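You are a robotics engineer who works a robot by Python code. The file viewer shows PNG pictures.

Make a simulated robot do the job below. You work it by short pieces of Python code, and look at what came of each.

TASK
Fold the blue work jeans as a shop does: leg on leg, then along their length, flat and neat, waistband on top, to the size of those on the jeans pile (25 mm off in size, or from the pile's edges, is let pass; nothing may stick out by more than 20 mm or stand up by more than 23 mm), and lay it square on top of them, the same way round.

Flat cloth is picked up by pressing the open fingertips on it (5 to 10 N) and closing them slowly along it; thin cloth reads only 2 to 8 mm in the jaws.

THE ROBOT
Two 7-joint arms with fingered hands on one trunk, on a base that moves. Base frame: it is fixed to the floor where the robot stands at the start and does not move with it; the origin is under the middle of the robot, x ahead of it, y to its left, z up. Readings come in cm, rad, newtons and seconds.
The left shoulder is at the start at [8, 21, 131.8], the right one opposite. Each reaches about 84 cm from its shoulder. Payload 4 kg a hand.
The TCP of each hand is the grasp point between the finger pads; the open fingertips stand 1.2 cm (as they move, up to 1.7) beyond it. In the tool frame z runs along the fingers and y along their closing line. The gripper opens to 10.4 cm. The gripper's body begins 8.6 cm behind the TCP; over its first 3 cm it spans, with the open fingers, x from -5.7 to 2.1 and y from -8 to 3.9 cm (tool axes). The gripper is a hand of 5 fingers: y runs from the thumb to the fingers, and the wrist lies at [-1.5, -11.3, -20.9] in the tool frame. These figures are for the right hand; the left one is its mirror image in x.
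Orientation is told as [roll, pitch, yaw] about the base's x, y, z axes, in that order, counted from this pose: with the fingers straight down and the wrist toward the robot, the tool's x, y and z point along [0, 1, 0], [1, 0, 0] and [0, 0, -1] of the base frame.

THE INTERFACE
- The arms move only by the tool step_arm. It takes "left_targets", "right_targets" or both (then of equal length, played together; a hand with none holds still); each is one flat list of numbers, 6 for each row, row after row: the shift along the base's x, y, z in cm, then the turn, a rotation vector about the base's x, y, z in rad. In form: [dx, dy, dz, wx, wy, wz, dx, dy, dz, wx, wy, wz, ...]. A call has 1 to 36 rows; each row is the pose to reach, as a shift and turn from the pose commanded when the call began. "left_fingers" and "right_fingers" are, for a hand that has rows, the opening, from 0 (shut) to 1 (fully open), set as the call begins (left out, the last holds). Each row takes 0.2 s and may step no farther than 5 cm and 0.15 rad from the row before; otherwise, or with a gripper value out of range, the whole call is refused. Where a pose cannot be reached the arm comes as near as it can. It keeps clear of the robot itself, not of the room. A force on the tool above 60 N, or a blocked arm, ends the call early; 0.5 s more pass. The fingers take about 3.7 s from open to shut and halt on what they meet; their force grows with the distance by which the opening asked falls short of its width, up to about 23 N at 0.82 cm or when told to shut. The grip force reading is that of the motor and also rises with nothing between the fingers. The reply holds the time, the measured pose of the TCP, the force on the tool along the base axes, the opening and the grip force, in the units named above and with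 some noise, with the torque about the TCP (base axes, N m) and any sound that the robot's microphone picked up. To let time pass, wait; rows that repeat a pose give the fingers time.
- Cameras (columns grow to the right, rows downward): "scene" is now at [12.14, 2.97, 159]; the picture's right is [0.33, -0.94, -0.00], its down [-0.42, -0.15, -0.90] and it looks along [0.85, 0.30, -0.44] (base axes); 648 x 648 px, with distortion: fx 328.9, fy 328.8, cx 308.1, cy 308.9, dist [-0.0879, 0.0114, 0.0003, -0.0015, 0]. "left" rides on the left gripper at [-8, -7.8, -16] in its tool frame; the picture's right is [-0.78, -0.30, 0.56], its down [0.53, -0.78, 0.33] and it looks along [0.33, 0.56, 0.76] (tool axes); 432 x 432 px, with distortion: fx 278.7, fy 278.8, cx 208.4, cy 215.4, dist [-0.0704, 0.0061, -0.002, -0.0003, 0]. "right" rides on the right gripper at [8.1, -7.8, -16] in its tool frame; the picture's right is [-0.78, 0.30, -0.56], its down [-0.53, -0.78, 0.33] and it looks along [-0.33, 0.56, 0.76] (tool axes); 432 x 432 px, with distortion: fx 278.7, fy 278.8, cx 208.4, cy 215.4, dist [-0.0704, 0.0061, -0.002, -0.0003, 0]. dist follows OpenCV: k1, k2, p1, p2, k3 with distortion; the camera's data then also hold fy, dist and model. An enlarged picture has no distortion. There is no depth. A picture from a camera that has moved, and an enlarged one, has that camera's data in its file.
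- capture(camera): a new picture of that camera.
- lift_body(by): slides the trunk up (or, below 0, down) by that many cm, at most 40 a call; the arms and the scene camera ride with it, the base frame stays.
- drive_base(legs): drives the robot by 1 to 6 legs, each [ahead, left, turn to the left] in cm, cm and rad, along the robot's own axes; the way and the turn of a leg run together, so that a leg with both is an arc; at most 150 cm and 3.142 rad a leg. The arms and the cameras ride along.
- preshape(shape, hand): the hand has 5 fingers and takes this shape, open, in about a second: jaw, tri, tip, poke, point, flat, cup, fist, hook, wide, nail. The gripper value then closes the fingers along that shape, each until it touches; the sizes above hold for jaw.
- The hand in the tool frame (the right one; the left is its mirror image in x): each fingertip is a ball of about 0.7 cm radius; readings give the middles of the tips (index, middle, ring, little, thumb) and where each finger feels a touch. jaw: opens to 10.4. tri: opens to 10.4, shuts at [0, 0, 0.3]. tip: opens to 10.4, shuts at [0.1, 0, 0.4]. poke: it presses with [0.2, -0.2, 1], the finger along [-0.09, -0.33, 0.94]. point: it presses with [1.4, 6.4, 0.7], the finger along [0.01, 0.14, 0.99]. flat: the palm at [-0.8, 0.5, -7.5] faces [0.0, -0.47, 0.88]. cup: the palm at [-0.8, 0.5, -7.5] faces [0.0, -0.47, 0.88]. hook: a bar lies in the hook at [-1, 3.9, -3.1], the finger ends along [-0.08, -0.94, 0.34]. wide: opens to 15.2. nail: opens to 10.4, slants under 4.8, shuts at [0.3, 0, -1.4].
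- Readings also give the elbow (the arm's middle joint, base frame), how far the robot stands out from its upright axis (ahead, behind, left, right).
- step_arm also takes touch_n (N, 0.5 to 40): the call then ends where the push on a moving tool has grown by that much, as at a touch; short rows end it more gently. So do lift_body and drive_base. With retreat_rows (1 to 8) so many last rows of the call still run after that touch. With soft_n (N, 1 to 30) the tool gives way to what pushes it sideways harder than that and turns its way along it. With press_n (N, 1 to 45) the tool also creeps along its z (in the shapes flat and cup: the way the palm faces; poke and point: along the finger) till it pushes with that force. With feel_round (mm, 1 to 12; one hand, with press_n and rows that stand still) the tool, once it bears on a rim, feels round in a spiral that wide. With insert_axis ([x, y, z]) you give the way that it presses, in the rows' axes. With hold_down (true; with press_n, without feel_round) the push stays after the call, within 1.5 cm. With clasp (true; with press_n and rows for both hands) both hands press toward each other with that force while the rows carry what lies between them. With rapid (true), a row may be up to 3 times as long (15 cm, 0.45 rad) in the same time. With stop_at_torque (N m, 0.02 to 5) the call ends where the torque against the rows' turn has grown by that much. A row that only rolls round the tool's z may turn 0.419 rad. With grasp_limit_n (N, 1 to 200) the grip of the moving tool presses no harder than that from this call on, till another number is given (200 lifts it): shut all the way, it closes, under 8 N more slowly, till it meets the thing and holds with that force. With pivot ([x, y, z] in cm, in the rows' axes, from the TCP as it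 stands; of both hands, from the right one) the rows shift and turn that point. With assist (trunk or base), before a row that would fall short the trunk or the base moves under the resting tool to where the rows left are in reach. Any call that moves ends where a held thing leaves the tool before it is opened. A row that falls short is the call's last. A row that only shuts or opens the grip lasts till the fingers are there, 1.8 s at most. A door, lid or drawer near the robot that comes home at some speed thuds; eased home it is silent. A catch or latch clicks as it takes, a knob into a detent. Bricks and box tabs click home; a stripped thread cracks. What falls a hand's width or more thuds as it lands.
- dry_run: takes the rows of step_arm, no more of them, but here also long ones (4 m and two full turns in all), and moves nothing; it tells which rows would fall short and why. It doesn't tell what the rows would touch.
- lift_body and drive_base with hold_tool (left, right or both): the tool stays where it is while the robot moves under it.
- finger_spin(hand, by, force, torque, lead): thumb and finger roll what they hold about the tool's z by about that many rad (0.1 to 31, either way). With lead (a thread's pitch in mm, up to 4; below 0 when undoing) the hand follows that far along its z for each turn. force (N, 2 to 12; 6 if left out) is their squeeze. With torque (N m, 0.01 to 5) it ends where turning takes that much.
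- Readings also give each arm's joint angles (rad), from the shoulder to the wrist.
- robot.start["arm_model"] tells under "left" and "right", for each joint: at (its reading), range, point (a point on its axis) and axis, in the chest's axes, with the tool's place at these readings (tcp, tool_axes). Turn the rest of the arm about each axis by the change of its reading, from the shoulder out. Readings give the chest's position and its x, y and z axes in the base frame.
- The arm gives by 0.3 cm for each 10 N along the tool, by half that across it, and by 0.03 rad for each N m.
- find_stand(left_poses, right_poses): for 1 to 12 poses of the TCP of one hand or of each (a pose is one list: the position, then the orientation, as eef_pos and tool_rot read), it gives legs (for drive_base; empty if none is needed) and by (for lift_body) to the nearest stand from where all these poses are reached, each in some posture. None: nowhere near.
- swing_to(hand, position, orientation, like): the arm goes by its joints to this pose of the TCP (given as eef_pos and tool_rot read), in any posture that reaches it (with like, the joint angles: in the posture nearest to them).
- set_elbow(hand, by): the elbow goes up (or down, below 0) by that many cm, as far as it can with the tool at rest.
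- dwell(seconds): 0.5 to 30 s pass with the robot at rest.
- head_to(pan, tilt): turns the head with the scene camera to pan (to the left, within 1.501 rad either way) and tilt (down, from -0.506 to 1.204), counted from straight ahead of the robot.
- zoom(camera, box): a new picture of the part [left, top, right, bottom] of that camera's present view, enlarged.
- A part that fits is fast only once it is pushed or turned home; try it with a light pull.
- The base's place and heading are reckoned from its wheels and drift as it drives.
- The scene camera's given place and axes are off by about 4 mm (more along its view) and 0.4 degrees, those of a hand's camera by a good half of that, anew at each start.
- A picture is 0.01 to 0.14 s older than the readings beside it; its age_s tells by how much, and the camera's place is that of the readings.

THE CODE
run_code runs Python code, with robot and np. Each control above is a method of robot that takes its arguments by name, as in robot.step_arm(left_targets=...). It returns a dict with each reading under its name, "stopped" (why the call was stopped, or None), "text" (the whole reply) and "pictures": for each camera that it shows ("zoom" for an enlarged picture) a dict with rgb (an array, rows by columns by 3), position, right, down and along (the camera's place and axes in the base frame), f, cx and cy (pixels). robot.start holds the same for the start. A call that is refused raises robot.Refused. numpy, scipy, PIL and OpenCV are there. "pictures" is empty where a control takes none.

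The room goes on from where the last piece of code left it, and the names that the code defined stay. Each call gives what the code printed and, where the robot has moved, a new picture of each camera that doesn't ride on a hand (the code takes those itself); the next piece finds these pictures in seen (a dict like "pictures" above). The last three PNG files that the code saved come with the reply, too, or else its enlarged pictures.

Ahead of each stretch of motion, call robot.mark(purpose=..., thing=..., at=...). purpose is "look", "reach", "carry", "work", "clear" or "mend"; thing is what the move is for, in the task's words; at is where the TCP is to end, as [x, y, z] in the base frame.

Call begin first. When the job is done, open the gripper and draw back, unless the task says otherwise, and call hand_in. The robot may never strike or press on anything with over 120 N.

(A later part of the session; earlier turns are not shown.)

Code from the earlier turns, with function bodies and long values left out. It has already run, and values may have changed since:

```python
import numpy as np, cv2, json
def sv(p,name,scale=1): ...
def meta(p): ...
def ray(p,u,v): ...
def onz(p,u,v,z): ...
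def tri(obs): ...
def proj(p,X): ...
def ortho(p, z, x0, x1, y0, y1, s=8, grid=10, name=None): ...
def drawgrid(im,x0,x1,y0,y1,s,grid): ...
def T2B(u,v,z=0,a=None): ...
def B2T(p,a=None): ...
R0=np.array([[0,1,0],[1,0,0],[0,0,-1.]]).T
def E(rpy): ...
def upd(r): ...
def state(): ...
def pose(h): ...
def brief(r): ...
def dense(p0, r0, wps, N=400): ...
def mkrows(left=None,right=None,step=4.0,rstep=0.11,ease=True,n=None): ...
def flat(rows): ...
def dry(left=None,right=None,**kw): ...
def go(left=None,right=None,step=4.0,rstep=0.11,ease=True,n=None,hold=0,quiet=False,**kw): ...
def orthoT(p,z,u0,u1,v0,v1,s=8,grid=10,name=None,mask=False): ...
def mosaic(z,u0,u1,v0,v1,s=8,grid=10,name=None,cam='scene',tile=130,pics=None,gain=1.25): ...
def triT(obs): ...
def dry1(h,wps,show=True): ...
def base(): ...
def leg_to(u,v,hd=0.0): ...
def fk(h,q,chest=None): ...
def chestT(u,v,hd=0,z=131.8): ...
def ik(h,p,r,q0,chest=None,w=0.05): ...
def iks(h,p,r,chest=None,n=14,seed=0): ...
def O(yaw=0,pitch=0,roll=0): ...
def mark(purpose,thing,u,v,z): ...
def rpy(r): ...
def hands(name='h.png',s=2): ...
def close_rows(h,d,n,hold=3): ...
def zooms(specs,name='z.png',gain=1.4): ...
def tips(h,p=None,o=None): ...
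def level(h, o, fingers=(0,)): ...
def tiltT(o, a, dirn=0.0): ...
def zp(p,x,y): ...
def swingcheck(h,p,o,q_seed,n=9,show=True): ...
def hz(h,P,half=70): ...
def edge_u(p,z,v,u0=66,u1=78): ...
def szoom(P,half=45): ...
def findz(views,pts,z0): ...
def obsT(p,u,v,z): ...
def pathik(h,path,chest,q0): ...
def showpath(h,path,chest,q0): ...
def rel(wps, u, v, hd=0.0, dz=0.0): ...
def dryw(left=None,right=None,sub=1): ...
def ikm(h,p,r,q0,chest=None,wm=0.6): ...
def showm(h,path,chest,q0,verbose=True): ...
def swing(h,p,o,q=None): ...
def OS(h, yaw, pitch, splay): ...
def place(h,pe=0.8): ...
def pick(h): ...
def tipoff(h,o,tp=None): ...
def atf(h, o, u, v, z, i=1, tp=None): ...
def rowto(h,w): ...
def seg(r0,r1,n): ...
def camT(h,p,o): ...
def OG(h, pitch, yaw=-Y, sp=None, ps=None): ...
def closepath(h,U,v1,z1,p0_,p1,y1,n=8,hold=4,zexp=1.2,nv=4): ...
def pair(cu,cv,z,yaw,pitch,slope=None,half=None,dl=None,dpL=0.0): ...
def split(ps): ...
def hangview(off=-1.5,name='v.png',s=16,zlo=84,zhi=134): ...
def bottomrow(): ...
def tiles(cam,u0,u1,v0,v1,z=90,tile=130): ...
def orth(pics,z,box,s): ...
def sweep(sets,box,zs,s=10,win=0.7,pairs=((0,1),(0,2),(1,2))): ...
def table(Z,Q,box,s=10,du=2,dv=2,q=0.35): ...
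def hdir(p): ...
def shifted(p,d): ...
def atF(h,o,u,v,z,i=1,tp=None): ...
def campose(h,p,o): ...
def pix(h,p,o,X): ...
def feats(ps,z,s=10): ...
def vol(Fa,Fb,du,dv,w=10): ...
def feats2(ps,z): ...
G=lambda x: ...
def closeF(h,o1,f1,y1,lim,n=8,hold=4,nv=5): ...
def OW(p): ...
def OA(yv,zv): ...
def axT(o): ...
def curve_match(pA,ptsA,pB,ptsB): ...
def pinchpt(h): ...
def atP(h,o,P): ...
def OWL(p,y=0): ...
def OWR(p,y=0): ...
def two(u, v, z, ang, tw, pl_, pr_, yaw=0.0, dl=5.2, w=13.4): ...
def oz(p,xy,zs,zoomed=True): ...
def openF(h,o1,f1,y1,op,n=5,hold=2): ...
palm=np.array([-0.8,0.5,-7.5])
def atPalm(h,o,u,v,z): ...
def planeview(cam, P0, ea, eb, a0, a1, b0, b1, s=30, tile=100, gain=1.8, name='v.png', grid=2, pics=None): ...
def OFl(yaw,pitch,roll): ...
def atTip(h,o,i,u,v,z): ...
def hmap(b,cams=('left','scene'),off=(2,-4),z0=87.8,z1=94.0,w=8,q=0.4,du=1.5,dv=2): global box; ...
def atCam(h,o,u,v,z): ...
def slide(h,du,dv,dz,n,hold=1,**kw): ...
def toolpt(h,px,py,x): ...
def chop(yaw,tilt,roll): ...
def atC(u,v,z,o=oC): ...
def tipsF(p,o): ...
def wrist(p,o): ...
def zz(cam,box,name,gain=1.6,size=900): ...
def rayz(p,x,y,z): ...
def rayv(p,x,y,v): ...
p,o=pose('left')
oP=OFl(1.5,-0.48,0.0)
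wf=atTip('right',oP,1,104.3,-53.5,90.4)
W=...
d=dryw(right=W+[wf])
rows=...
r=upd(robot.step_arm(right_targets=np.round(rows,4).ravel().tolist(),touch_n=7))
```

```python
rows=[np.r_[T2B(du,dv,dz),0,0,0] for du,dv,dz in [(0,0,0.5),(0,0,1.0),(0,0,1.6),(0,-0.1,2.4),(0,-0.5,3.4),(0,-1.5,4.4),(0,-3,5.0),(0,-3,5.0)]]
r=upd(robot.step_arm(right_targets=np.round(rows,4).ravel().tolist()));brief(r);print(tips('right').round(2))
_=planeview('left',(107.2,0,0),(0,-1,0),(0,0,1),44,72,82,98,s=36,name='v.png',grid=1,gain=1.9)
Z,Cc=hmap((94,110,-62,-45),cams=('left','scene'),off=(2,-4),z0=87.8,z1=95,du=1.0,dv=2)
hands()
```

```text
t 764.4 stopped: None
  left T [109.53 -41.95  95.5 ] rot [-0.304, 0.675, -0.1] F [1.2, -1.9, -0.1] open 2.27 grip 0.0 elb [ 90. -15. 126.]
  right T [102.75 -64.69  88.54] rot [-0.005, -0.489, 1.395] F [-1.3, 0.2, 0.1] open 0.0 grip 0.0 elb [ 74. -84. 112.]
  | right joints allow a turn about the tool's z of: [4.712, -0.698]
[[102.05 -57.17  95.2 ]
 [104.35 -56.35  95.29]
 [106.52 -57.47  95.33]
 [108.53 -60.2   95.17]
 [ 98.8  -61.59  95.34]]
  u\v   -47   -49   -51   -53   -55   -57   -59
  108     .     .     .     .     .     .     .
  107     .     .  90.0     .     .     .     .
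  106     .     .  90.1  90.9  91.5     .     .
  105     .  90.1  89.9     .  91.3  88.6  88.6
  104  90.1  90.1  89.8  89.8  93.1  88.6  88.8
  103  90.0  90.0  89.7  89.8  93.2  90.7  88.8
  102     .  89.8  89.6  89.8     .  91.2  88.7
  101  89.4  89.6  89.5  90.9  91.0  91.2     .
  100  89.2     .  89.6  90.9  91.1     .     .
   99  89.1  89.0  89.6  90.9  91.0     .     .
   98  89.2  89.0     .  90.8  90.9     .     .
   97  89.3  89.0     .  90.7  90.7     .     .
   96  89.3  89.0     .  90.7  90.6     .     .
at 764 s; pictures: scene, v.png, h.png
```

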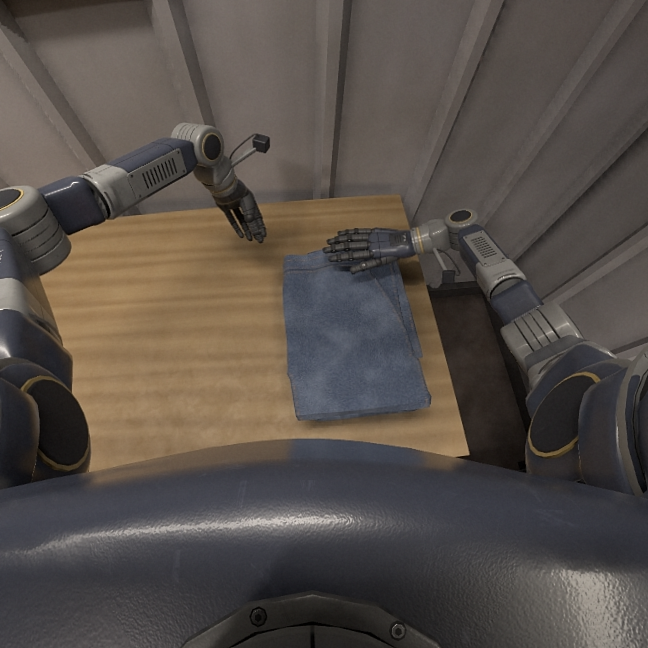

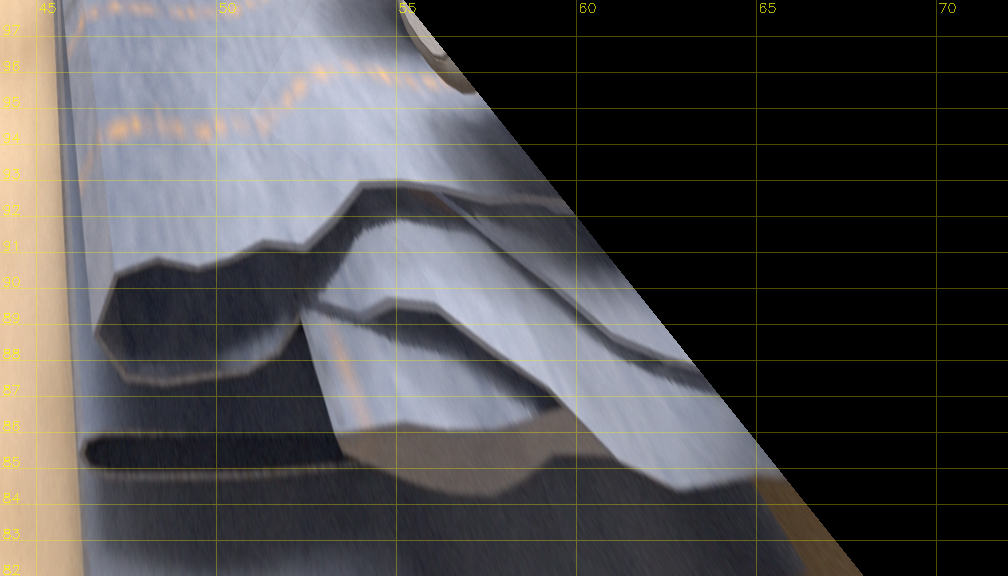

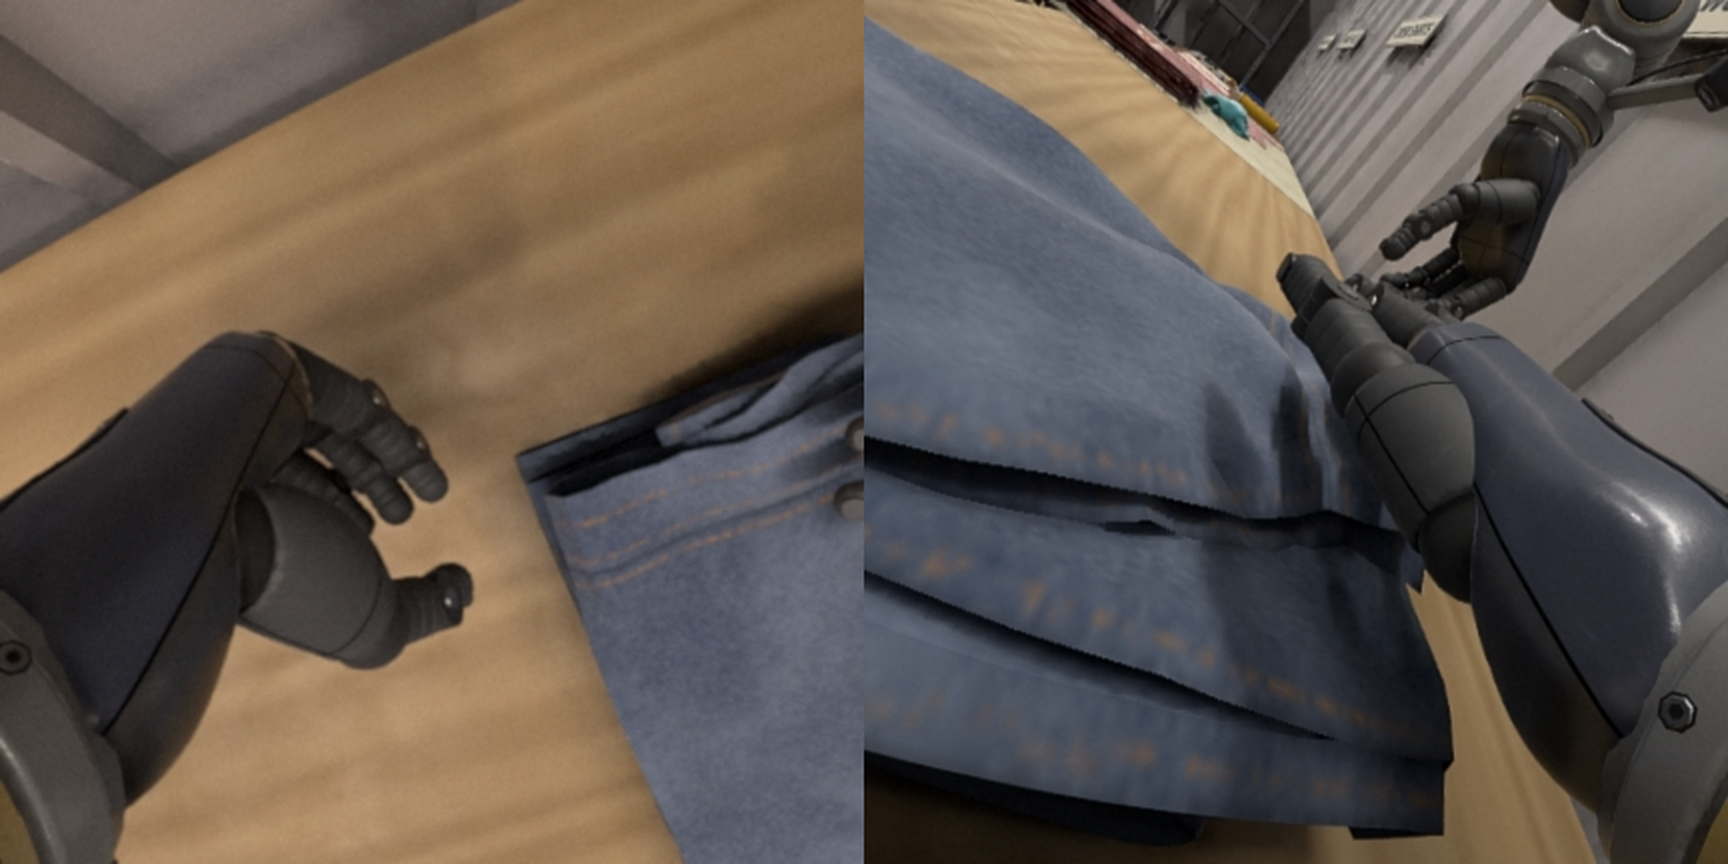

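```python
W=[atTip('right',OFl(1.3,-0.47,-0.1),1,102,-70,96.0),atCam('right',OFl(1.2,-0.5,-0.25),85,-93,95.5)]
print(tips('right',*W[-1]).round(1).tolist())
d=dryw(right=W);print(d)
if 'every row' in d:
    mark('clear','blue work jeans',*B2T(W[-1][0]))
    r=go(right=W,step=3.0,rstep=0.1,hold=1)
    _=planeview('right',(0,-59,0),(1,0,0),(0,0,1),84,114,84,98,s=34,name='v.png',grid=1)
    mosaic(90,62,114,-82,-38,s=18,grid=5,name='m.png')
    pr=zz('right',[130,20,280,170],'b.png',1.7)
```

```text
[[100.0, -75.3, 93.7], [102.3, -75.2, 94.4], [104.0, -76.9, 95.0], [105.1, -80.1, 95.3], [95.6, -78.6, 93.1]]
every row is in reach
t 766.7 stopped: None
  left T [109.52 -41.96  95.5 ] rot [-0.304, 0.675, -0.1] F [0.9, -1.8, -0.2] open 2.27 grip 0.1 elb [ 90. -15. 126.]
  right T [ 99.82 -83.29  87.54] rot [-0.285, -0.485, 1.222] F [-1.1, -2.3, 0.1] open 0.0 grip 0.1 elb [ 66. -88. 112.]
  | right joints allow a turn about the tool's z of: [2.269, -1.047]
at 767 s; pictures: scene, v.png, m.png, b.png
```

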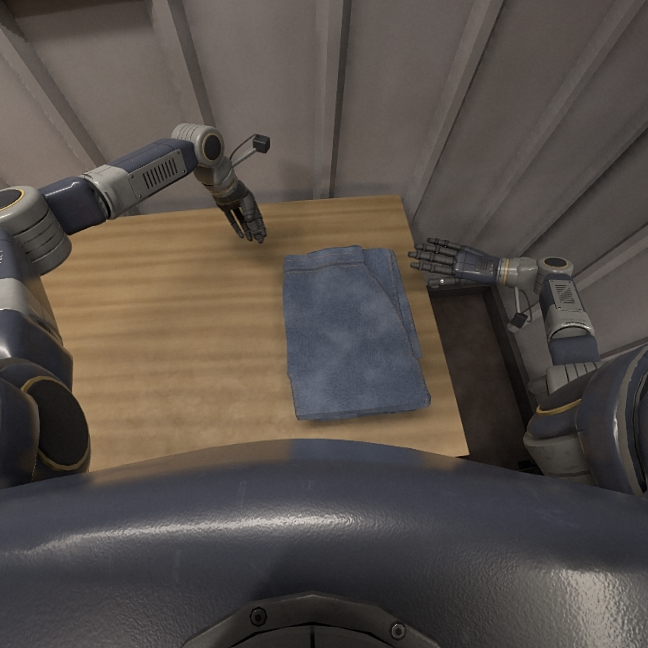

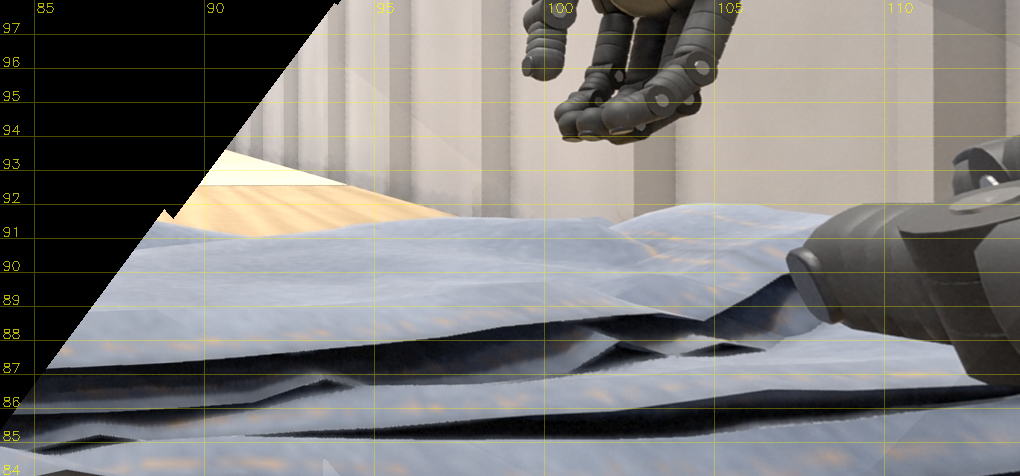

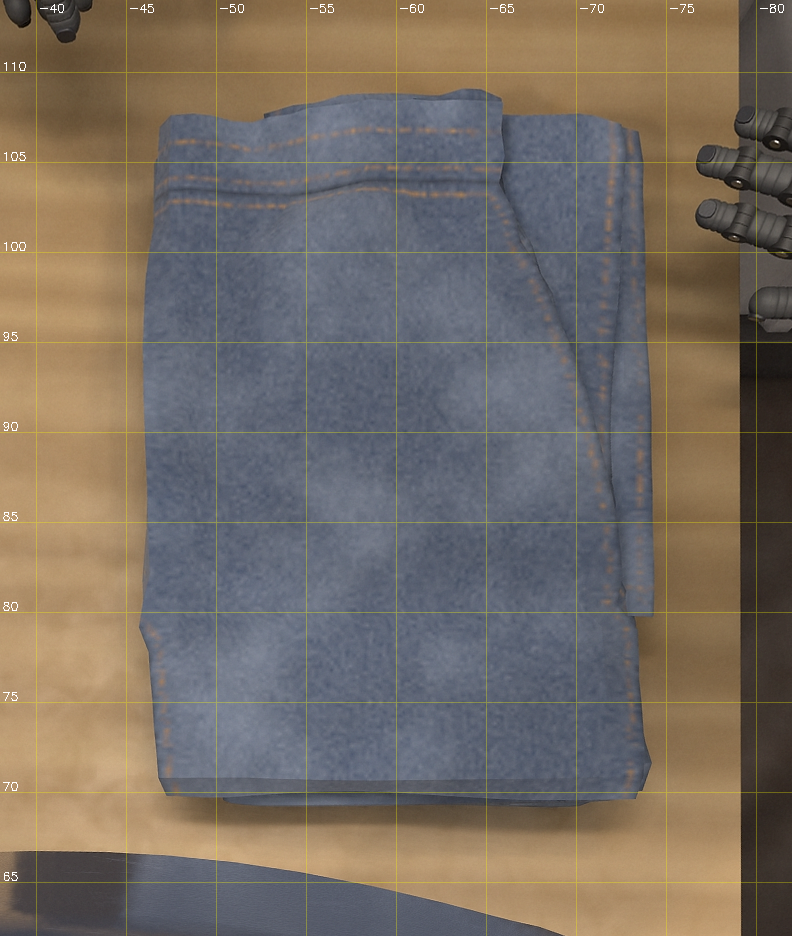

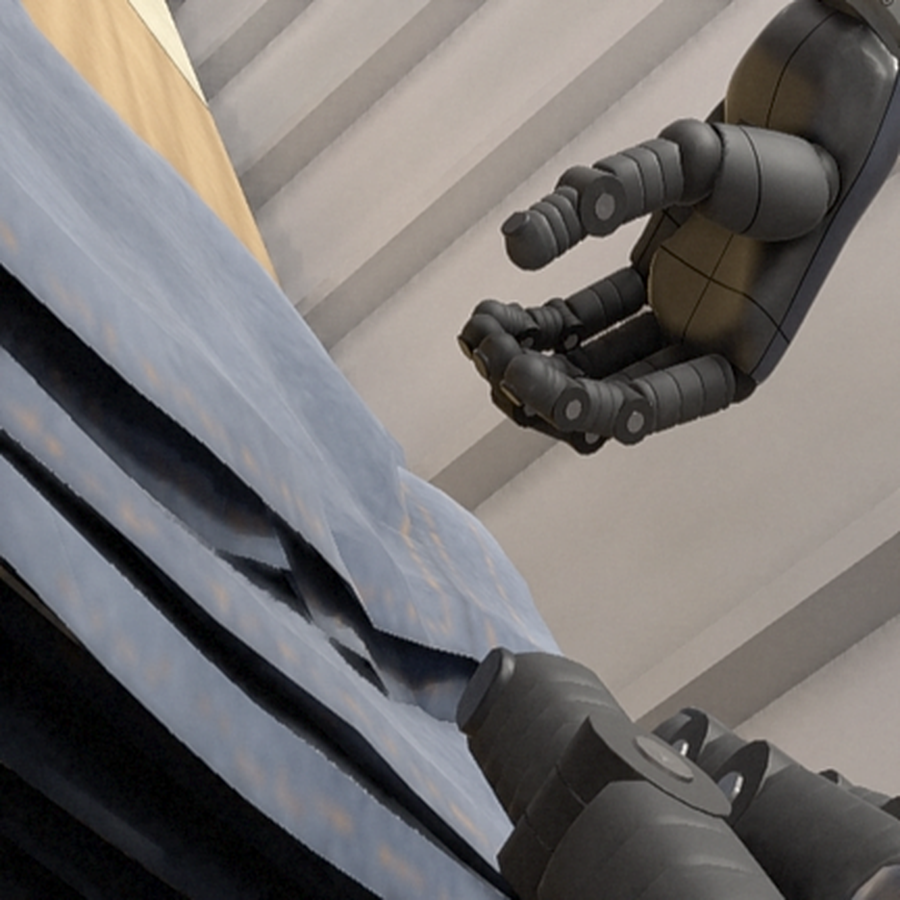

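```python
for P,o in [((91,-35,103),OS('left',0.25,0.62,0.65)),((90,-35,112),OS('left',0.25,0.62,0.65)),((88,-38,112),OS('left',0.0,0.5,0.65)),((86,-36,108),OS('left',-0.2,0.4,0.65))]:
    p=T2B(*P)
    print(P,camT('left',p,o),dryw(left=[(p,o)])[:60])
    print('   ',[pix('left',p,o,X).tolist() for X in [(70,-46,90),(70,-74,90),(108,-46,90),(108,-74,90),(107,-62,91.5),(88,-60,90)]])
```

```text
(91, -35, 103) [ 93.92551935 -30.83234038 121.83910693] every row is in reach
    [[278.0, 425.0], [467.0, 400.0], [280.0, 111.0], [462.0, 130.0], [400.0, 126.0], [379.0, 271.0]]
(90, -35, 112) [ 92.92551935 -30.83234038 130.83910693] every row is in reach
    [[252.0, 375.0], [409.0, 361.0], [254.0, 127.0], [406.0, 141.0], [352.0, 139.0], [335.0, 255.0]]
(88, -38, 112) [ 89.58259703 -34.6856879  131.16639564] every row is in reach
    [[269.0, 368.0], [426.0, 312.0], [204.0, 123.0], [355.0, 99.0], [300.0, 109.0], [318.0, 225.0]]
(86, -36, 108) [ 86.32644861 -32.68445303 127.22863957] every row is in reach
    [[315.0, 352.0], [461.0, 257.0], [187.0, 111.0], [331.0, 60.0], [281.0, 78.0], [328.0, 190.0]]
at 767 s; pictures: scene
```

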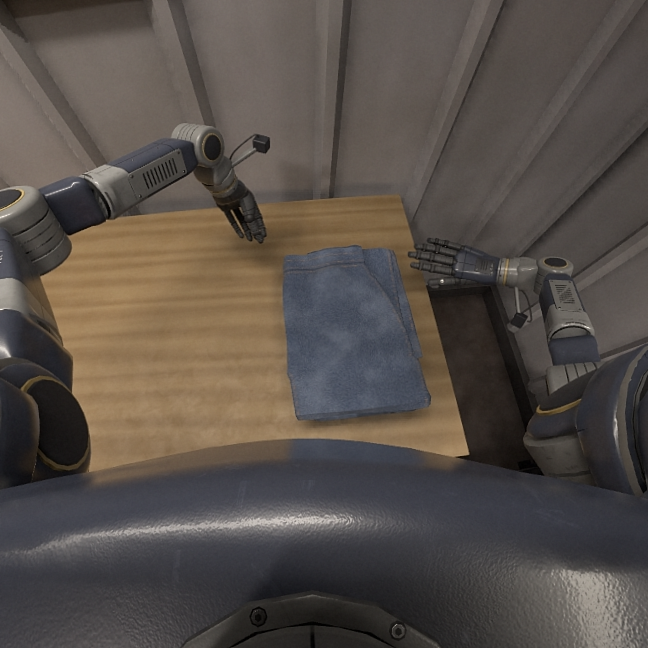

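```python
W=[(T2B(102,-37,102),OWL(0.64,-0.02)),(T2B(91,-36,109),OS('left',0.25,0.62,0.65))]
print((OWL(0.68,-0.02)*OS('left',0.25,0.62,0.65).inv()).magnitude())
d=dryw(left=W);print(d)
if 'every row' in d:
    mark('clear','blue work jeans',91,-36,109)
    r=go(left=W,step=3.5,rstep=0.1,hold=1,left_fingers=0.5)
    Z,Cc=hmap((68,110,-76,-44),cams=('left','scene'),off=(2,-4),z0=87.3,z1=94,du=1.5,dv=2)
    hands()
```

```text
0.5338140158714688
every row is in reach
t 770.0 stopped: None
  left T [ 91.01 -35.96 109.  ] rot [-0.653, 0.62, 0.14] F [1.1, -0.8, 2.2] open 5.13 grip 0.0 elb [ 69.   1. 128.]
  right T [ 99.83 -83.23  87.49] rot [-0.283, -0.483, 1.222] F [-0.8, -2.1, 0.5] open 0.0 grip 0.1 elb [ 66. -88. 112.]
  | left joints allow a turn about the tool's z of: [4.014, -2.443]
  u\v   -46   -48   -50   -52   -54   -56   -58   -60   -62   -64   -66   -68   -70   -72   -74
  108     .     .     .     .     .     .     .     .     .     .     .     .     .     .     .
  106     .     .  90.2  90.1  91.1  91.7  91.7  91.8  92.1  91.6  91.2  90.1  90.1     .     .
  105     .  90.4  90.2  90.0  90.2  91.4  91.4  91.4  91.4  91.2  91.2  90.0  89.9     .     .
  104     .  90.3  90.0  89.9  90.1  90.6  91.0  91.1  91.1  90.9  90.8  89.6  89.8     .     .
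  102     .  90.0  89.8  89.8  90.2  90.6  91.1  90.6  90.4  90.6  90.4  89.6  89.7     .     .
  100     .  89.7  89.7  90.0  90.9  91.1  91.1  90.5  90.4  90.5  90.3  89.5  89.7  89.4     .
   99     .  89.3  89.4  90.3  91.0  91.0  90.7  90.5  90.5  90.4  90.4  90.1  89.6  89.5     .
   98  87.3  89.3  89.3  90.3  90.9  90.8  90.6  90.5  90.5  90.4  90.5  90.4  89.5  89.3     .
   96     .  89.4  89.2  90.3  90.7  90.7  90.6  90.6  90.4  90.4  90.6  90.4     .  89.2     .
   94     .  89.4  89.2  89.9  90.5  90.6  90.6  90.4  90.2  90.3  90.5  90.4     .  89.3     .
   93     .  89.5  89.2  89.7  90.1  90.5  90.4  90.3  90.1  90.2  90.2  90.3  90.1  89.2     .
   92     .  89.7  89.1  89.4  89.9  90.3  90.2  90.2  90.1  90.1  90.1  90.3  90.1  89.1     .
   90     .  89.7  89.1  89.2  89.8  90.2  90.2  90.1  90.1  90.1  90.1  90.3  90.3  89.4     .
   88     .     .  89.1  89.2  89.7  90.1  90.2  90.1  90.1  90.1  90.1  90.3  90.3  90.1     .
   87     .     .  89.1  89.2  89.6  90.1  90.2  90.1  90.1  90.2  90.1  90.3  90.3  90.1     .
   86     .     .  89.2  89.3  89.6  88.2  90.3  90.2  90.1  90.2  90.1  90.2  90.3  90.0     .
   84     .  89.7  89.3  89.3  89.6  90.0  90.1  90.2  90.2  90.2  90.2  90.2  90.3  89.9     .
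   82     .     .  89.3  89.2  89.7  89.9  90.1  90.1  90.1  90.1  90.1  90.1  90.2  89.8     .
   81     .     .  89.2  89.3  89.4  89.8  90.0  90.0  89.9  89.9  89.9  89.8     .  89.5     .
   80     .  89.6  89.1  89.3  89.4     .     .  89.8  89.7  89.6  89.6  89.6  89.6     .     .
   78     .  89.6     .  89.4  89.4     .  88.4  89.8  89.7  89.6  89.5  89.4  89.6     .     .
   76     .  89.6     .  89.5  89.6     .     .     .  89.9  89.7     .  89.5     .     .     .
   75     .  89.9  90.1     .     .     .     .     .     .     .     .     .     .     .     .
   74     .  90.0  90.2  90.4  90.5     .     .     .     .     .     .     .     .     .     .
   72     .     .     .     .     .     .     .     .     .     .     .     .     .     .     .
   70     .     .     .     .     .     .     .     .     .  89.1     .  89.1     .     .     .
at 770 s; pictures: scene, h.png
```

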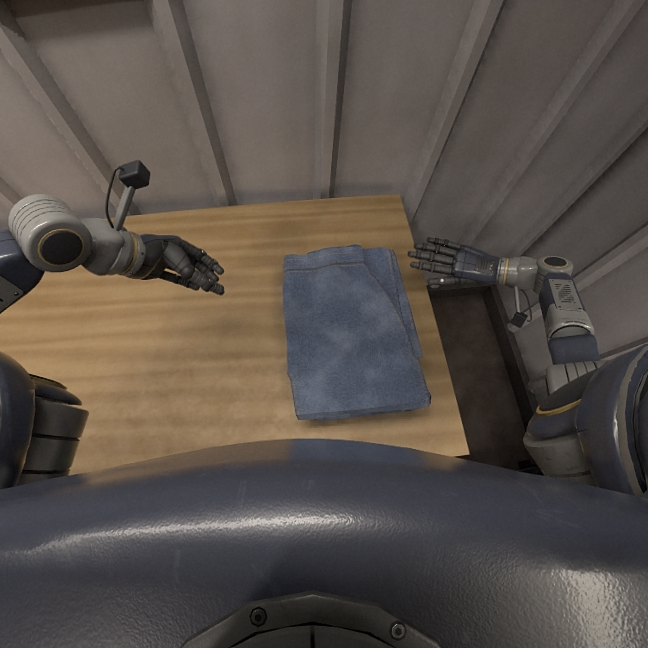

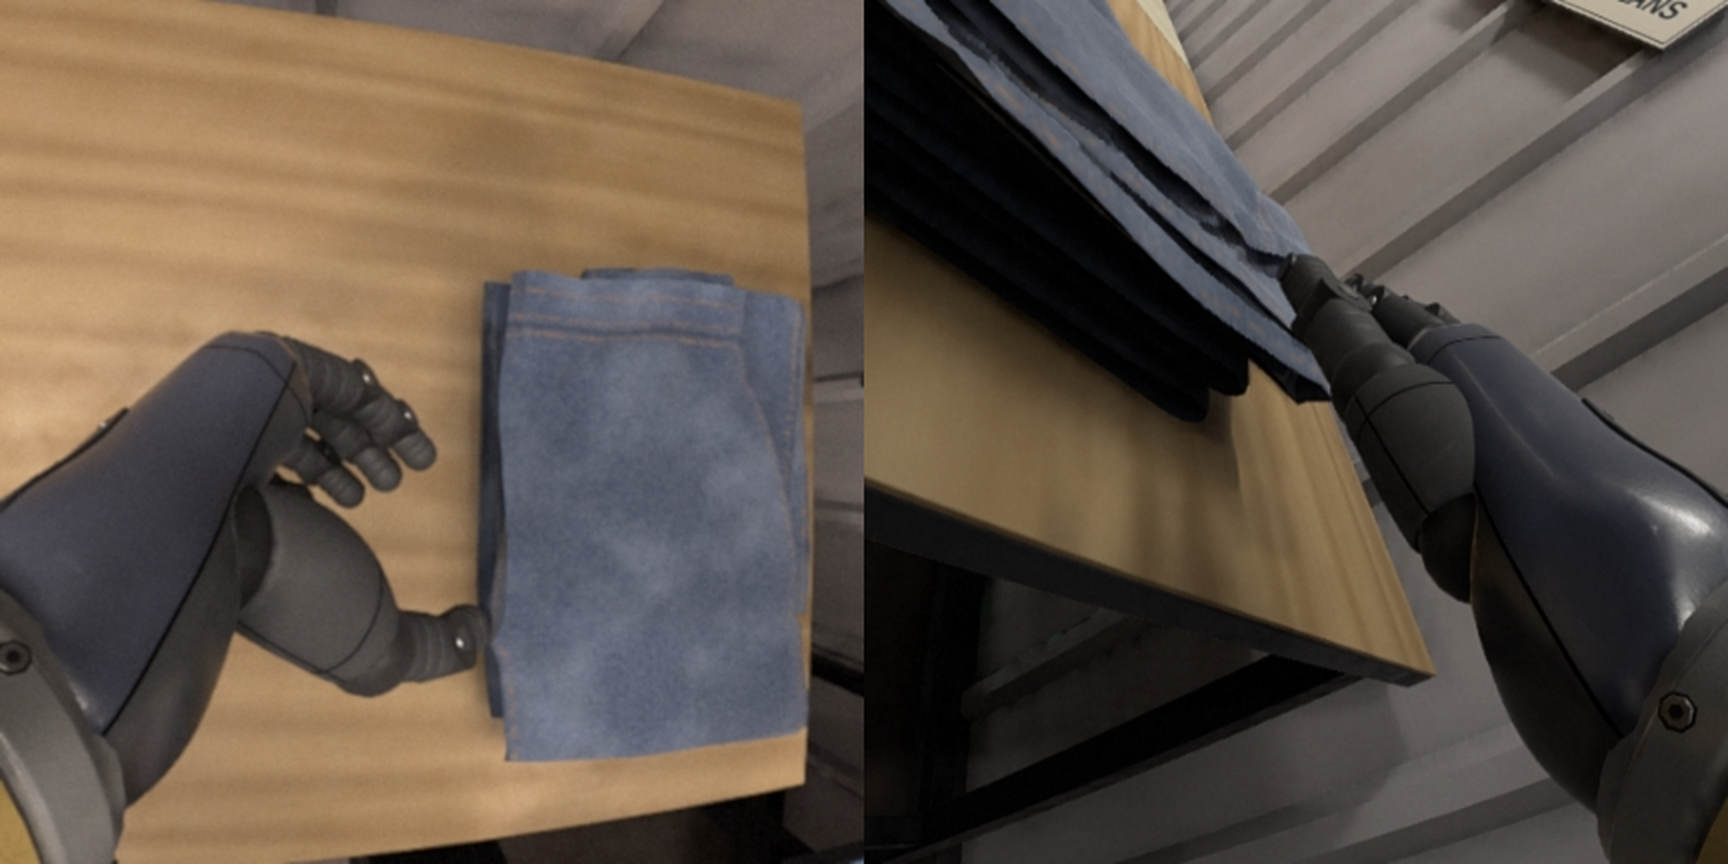

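```python
ok=Cc>0.45
print('median',np.median(Z[ok]),np.percentile(Z[ok],[10,25,75,90,98]))
Z2,C2=hmap((101,110,-68,-52),cams=('left','scene'),off=(2,-4),z0=89.0,z1=93.5,w=5,q=0.4,du=0.5,dv=1)
Z3,C3=hmap((68,80,-76,-44),cams=('left','scene'),off=(2,-4),z0=88.5,z1=93,w=8,q=0.25,du=1,dv=2)
pl=zz('left',[280,115,400,235],'a.png',1.4,700)
ps=zz('scene',[310,225,380,295],'c.png',1.6,700)
```

```text
median 90.09999999999984 [89.3 89.7 90.4 90.9 91.6]
  u\v   -54   -55   -56   -57   -58   -59   -60   -61   -62   -63   -64   -65   -66
  108     .     .     .     .     .     .     .     .     .     .     .     .     .
  108  90.1     .     .  91.4  91.3     .     .     .     .     .     .     .     .
  107  90.8  91.3  91.6  91.6  91.8  91.8  91.8  91.9  92.0  91.8  91.6     .     .
  106     .  91.6  91.9  91.6  91.8  91.8  91.7  92.2  92.1  92.1  91.7  91.3  91.2
  106     .  91.5  91.6  91.6  91.8  91.8  91.4  91.4  92.0  91.8  91.5  91.4  91.3
  106  90.5  91.3  91.5  91.5  91.5  91.5  91.4  91.4  91.5  91.8  91.4  91.2  91.2
  105  90.4  91.3  91.3  91.4  91.4  91.2  91.2  91.2  91.4  91.5  91.3  91.1  91.1
  104  90.1  91.0  91.2  91.2  91.3  91.2  91.2  91.2  91.2  91.4  91.2  91.0  91.0
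  104  90.1  90.5  90.7  91.0  91.0  91.0  91.0  91.2  91.2  91.2  91.2  90.9  90.9
  104  90.1  90.5  90.6  90.8  91.0  90.8  90.8  91.0  91.1  91.1  91.0  90.8  90.8
  103  90.1  90.5  90.6  90.8  91.0  91.0  91.0  91.0  91.0  91.2  90.9  90.7  90.5
  102  90.1  90.5  90.6  90.8  91.0  91.0  90.7  90.4  91.0  90.9  90.9  90.5  90.4
  u\v   -46   -48   -50   -52   -54   -56   -58   -60   -62   -64   -66   -68   -70   -72   -74
   78     .  89.6  89.6  89.4  89.4  89.6  89.8  89.8  89.7  89.6  89.6  89.5  89.6  89.7     .
   77     .  89.6  89.7  89.5  89.5     .  89.9  89.9  89.9  89.7  89.6  89.5  89.6  89.9     .
   76     .  89.9  90.0  89.6  89.7  89.9     .  90.0  89.9  89.8  89.7  89.5  89.9  89.2     .
   75     .  89.9  90.0     .     .  89.9     .  90.3  90.1  89.8  89.9     .  90.0  89.1     .
   74     .  90.0  90.1  90.3  90.8  91.5     .  90.5     .     .     .  90.2  90.2  89.1     .
   73     .  90.1  90.3  89.1  90.5     .  88.7  90.6  90.8     .     .  90.2     .     .     .
   72     .     .     .     .  90.6     .  88.7  90.8  89.2  88.9     .     .     .     .     .
   71     .     .     .  88.7     .     .  88.6     .  89.2  88.9  89.0     .     .  89.2     .
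   70     .     .     .  88.7     .     .  88.5     .     .  89.0  89.0     .     .     .     .
at 770 s; pictures: a.png, c.png
```

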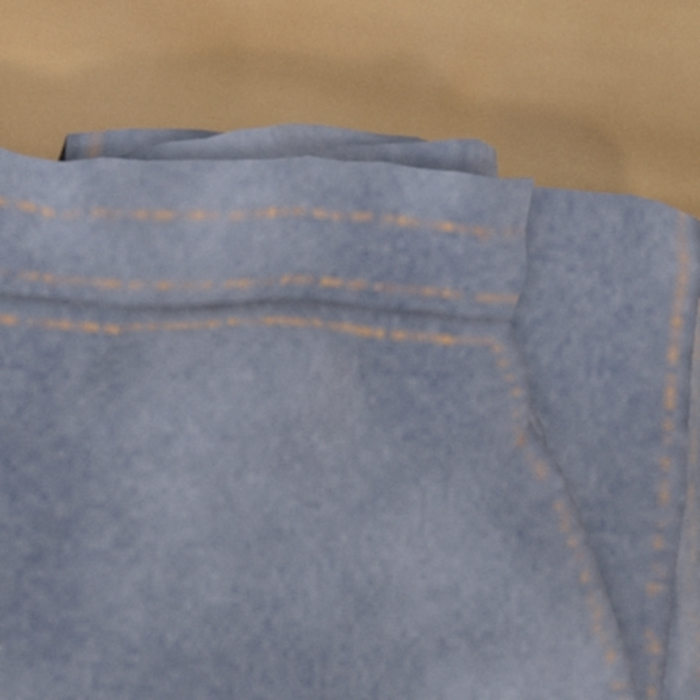

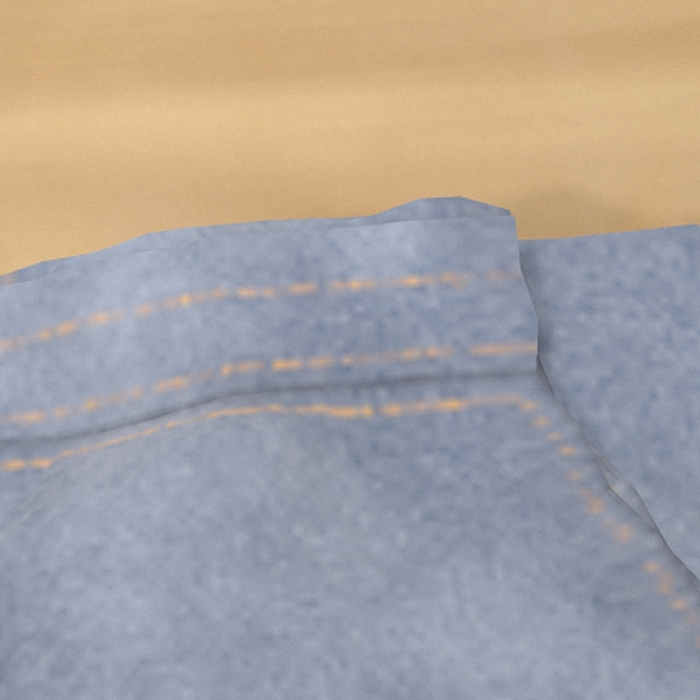

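```python
oP=OFl(1.48,-0.51,0.0)
wf=atPalm('right',oP,105.3,-62.0,89.6)
print(tips('right',*wf).round(1).tolist(),'cam',camT('right',*wf).round(1))
W=[atTip('right',OFl(1.33,-0.5,-0.12),1,104.2,-66,96.2),atPalm('right',oP,105.3,-63.5,95.6),atPalm('right',oP,105.3,-62.0,93.6)]
d=dryw(right=W+[wf]);print(d)
if 'every row' in d:
    mark('work','blue work jeans (press the waistband flat)',*B2T(wf[0]))
    r=go(right=W,step=3.0,rstep=0.1)
    r=slide('right',0,0,-4.6,8,hold=1,touch_n=16)
    r=upd(robot.dwell(seconds=1.0));print(r['right_ft_force'])
    p,o=pose('right');print('palm',B2T(p+o.as_matrix()@R0@palm).round(2))
    hands()
```

```text
[[104.3, -51.3, 89.6], [106.6, -50.6, 89.7], [108.7, -51.7, 89.7], [110.7, -54.5, 89.5], [100.9, -55.7, 89.7]] cam [ 95.5 -72.5  93. ]
every row is in reach
t 773.1 stopped: None
  left T [ 91.04 -35.9  108.94] rot [-0.655, 0.62, 0.14] F [1.2, -0.6, 2.4] open 5.13 grip 0.0 elb [ 69.   1. 128.]
  right T [104.83 -58.72  86.86] rot [-0.002, -0.51, 1.372] F [-0.6, -2.7, 0.1] open 0.0 grip 0.0 elb [ 77. -81. 112.]
  | right joints allow a turn about the tool's z of: [1.047, -0.349]
t 775.6 stopped: stopped in row 9 (right hand): the force on the tool changed by as much as was asked; the commanded pose now lies on the row's line, as far along as the tool got
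  left T [ 91.   -35.93 108.95] rot [-0.655, 0.62, 0.14] F [2.1, -1.8, 1.4] open 5.13 grip 0.1 elb [ 69.   1. 128.]
  right T [105.1  -58.78  83.39] rot [-0.002, -0.508, 1.372] F [-3.4, -1.0, 9.0] open 0.0 grip 0.2 elb [ 80. -77. 114.]
  | right joints allow a turn about the tool's z of: [1.047, 0.0]
  | stopped in row 9 (right hand): the force on the tool changed by as much as was asked; the commanded pose now lies on the row's line, as far along as the tool got
[[104.57 -51.42  90.29]
 [106.89 -50.61  90.3 ]
 [109.03 -51.77  90.32]
 [110.98 -54.54  90.09]
 [101.16 -55.78  90.25]]
[-0.2, -1.1, 8.3]
palm [105.66 -62.03  90.22]
at 777 s; pictures: scene, h.png
```

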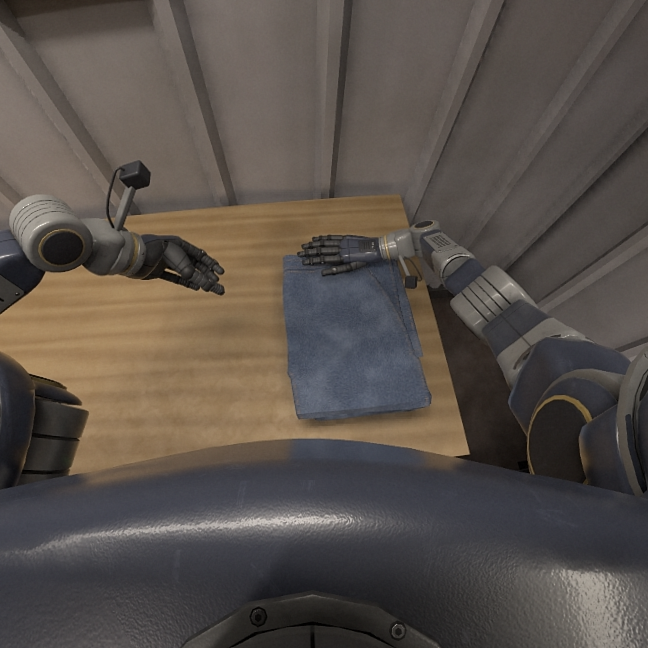

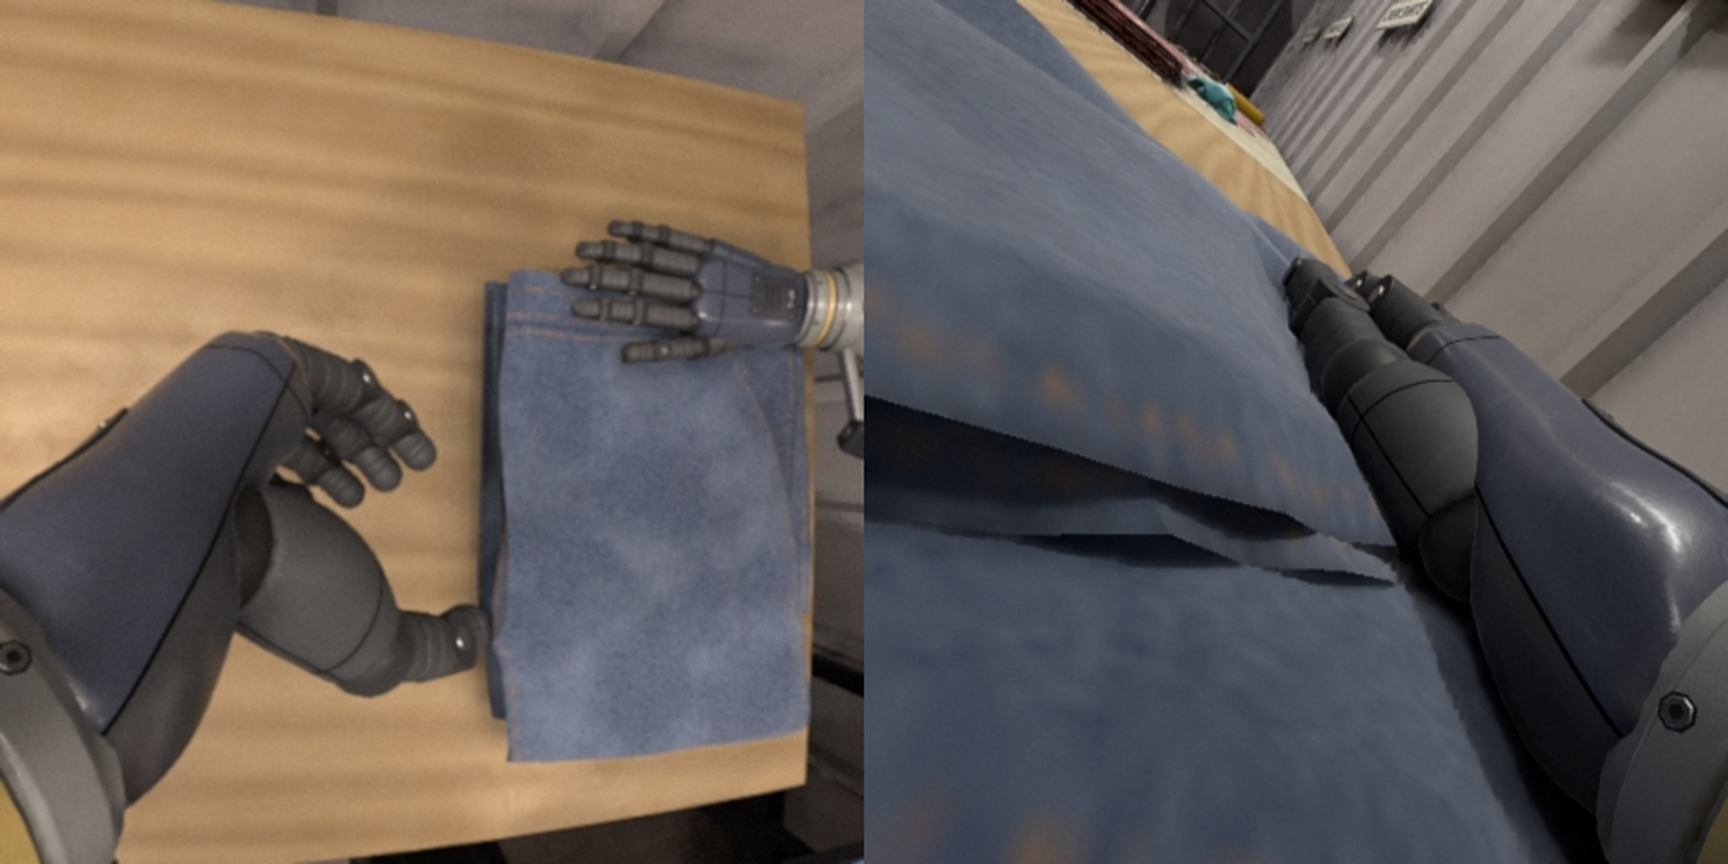

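```python
r=slide('right',0,0,-0.5,2,hold=6)
print(r['right_ft_force'])
p,o=pose('right');print('palm',B2T(p+o.as_matrix()@R0@palm).round(2))
W=[(p+T2B(0,0,1.2),o),(p+T2B(-0.2,-0.5,3.6),o),atTip('right',OFl(1.38,-0.47,0.05),1,104,-62,97.5),atPalm('right',OFl(1.3,-0.36,0.35),100,-86,100.5)]
d=dryw(right=W);print(d)
if 'every row' in d:
    mark('clear','blue work jeans',*B2T(W[-1][0]))
    r=go(right=W,step=2.0,rstep=0.1,hold=1)
    Z2,C2=hmap((101,110,-68,-52),cams=('left','scene'),off=(2,-4),z0=89.0,z1=93.5,w=5,q=0.4,du=0.5,dv=1)
    mosaic(90,62,114,-82,-38,s=18,grid=5,name='m.png');hands()
```

```text
t 778.8 stopped: None
  left T [ 90.92 -35.87 108.98] rot [-0.655, 0.618, 0.14] F [2.0, -0.8, 1.1] open 5.13 grip 0.1 elb [ 69.   1. 128.]
  right T [105.22 -58.76  83.21] rot [-0.003, -0.51, 1.372] F [-5.5, -0.3, 16.1] open 9.61 grip 0.1 elb [ 81. -76. 114.]
  | right joints allow a turn about the tool's z of: [1.047, 0.0]
[[104.66 -51.51  90.09]
 [107.03 -50.51  89.92]
 [109.14 -51.77  90.15]
 [111.09 -54.55  89.93]
 [101.35 -55.81  90.03]]
[-5.5, -0.3, 16.1]
palm [105.71 -62.05  90.  ]
every row is in reach
t 783.0 stopped: None
  left T [ 91.02 -35.98 108.96] rot [-0.653, 0.62, 0.14] F [2.5, 0.1, 0.8] open 5.13 grip 0.1 elb [ 69.   1. 128.]
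  right T [ 97.45 -83.07  93.47] rot [0.368, -0.333, 1.014] F [2.1, 0.4, 1.1] open 9.61 grip 0.1 elb [ 72. -91. 117.]
  | right joints allow a turn about the tool's z of: [4.014, -0.349]
  u\v   -54   -55   -56   -57   -58   -59   -60   -61   -62   -63   -64   -65   -66
  108     .     .     .     .     .     .     .     .     .     .     .     .     .
  108  90.1     .     .  91.2  91.5  91.6     .     .  91.7  91.6     .     .     .
  107     .  91.2  91.7  91.4  91.7  91.8  91.8  91.7  91.9  91.9  91.3  91.2     .
  106     .  91.5  91.7  91.4  91.7  91.7  91.5  91.8  91.8  91.8  91.3  91.2  91.1
  106     .  91.5  91.6  91.4  91.6  91.5  91.4  91.4  91.5  91.6  91.3  91.1  91.1
  106  90.2  91.3  91.5  91.4  91.4  91.3  91.3  91.2  91.4  91.4  91.2  91.0  91.1
  105  90.4  91.2  91.3  91.3  91.2  91.2  91.1  91.1  91.2  91.4  91.1  90.9  90.9
  104  90.2  91.1  91.1  91.2  91.2  91.1  91.0  91.0  91.0  91.2  91.1  90.8  90.8
  104  90.1  90.4  90.5  90.7  90.8  90.9  90.9  90.9  90.9  91.0  90.9  90.7  90.7
  104  90.0  90.4  90.5  90.6  90.8  90.7  90.9  90.8  90.8  91.0  90.9  90.6  90.5
  103  90.0  90.4  90.6  90.6  90.8  90.7  90.7  90.6  90.8  91.1  90.9  90.5  90.3
  102  90.0  90.5  90.6  90.7  90.9  90.8  90.4  90.3  90.3  90.7  90.7  90.4  90.3
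at 783 s; pictures: scene, m.png, h.png
```

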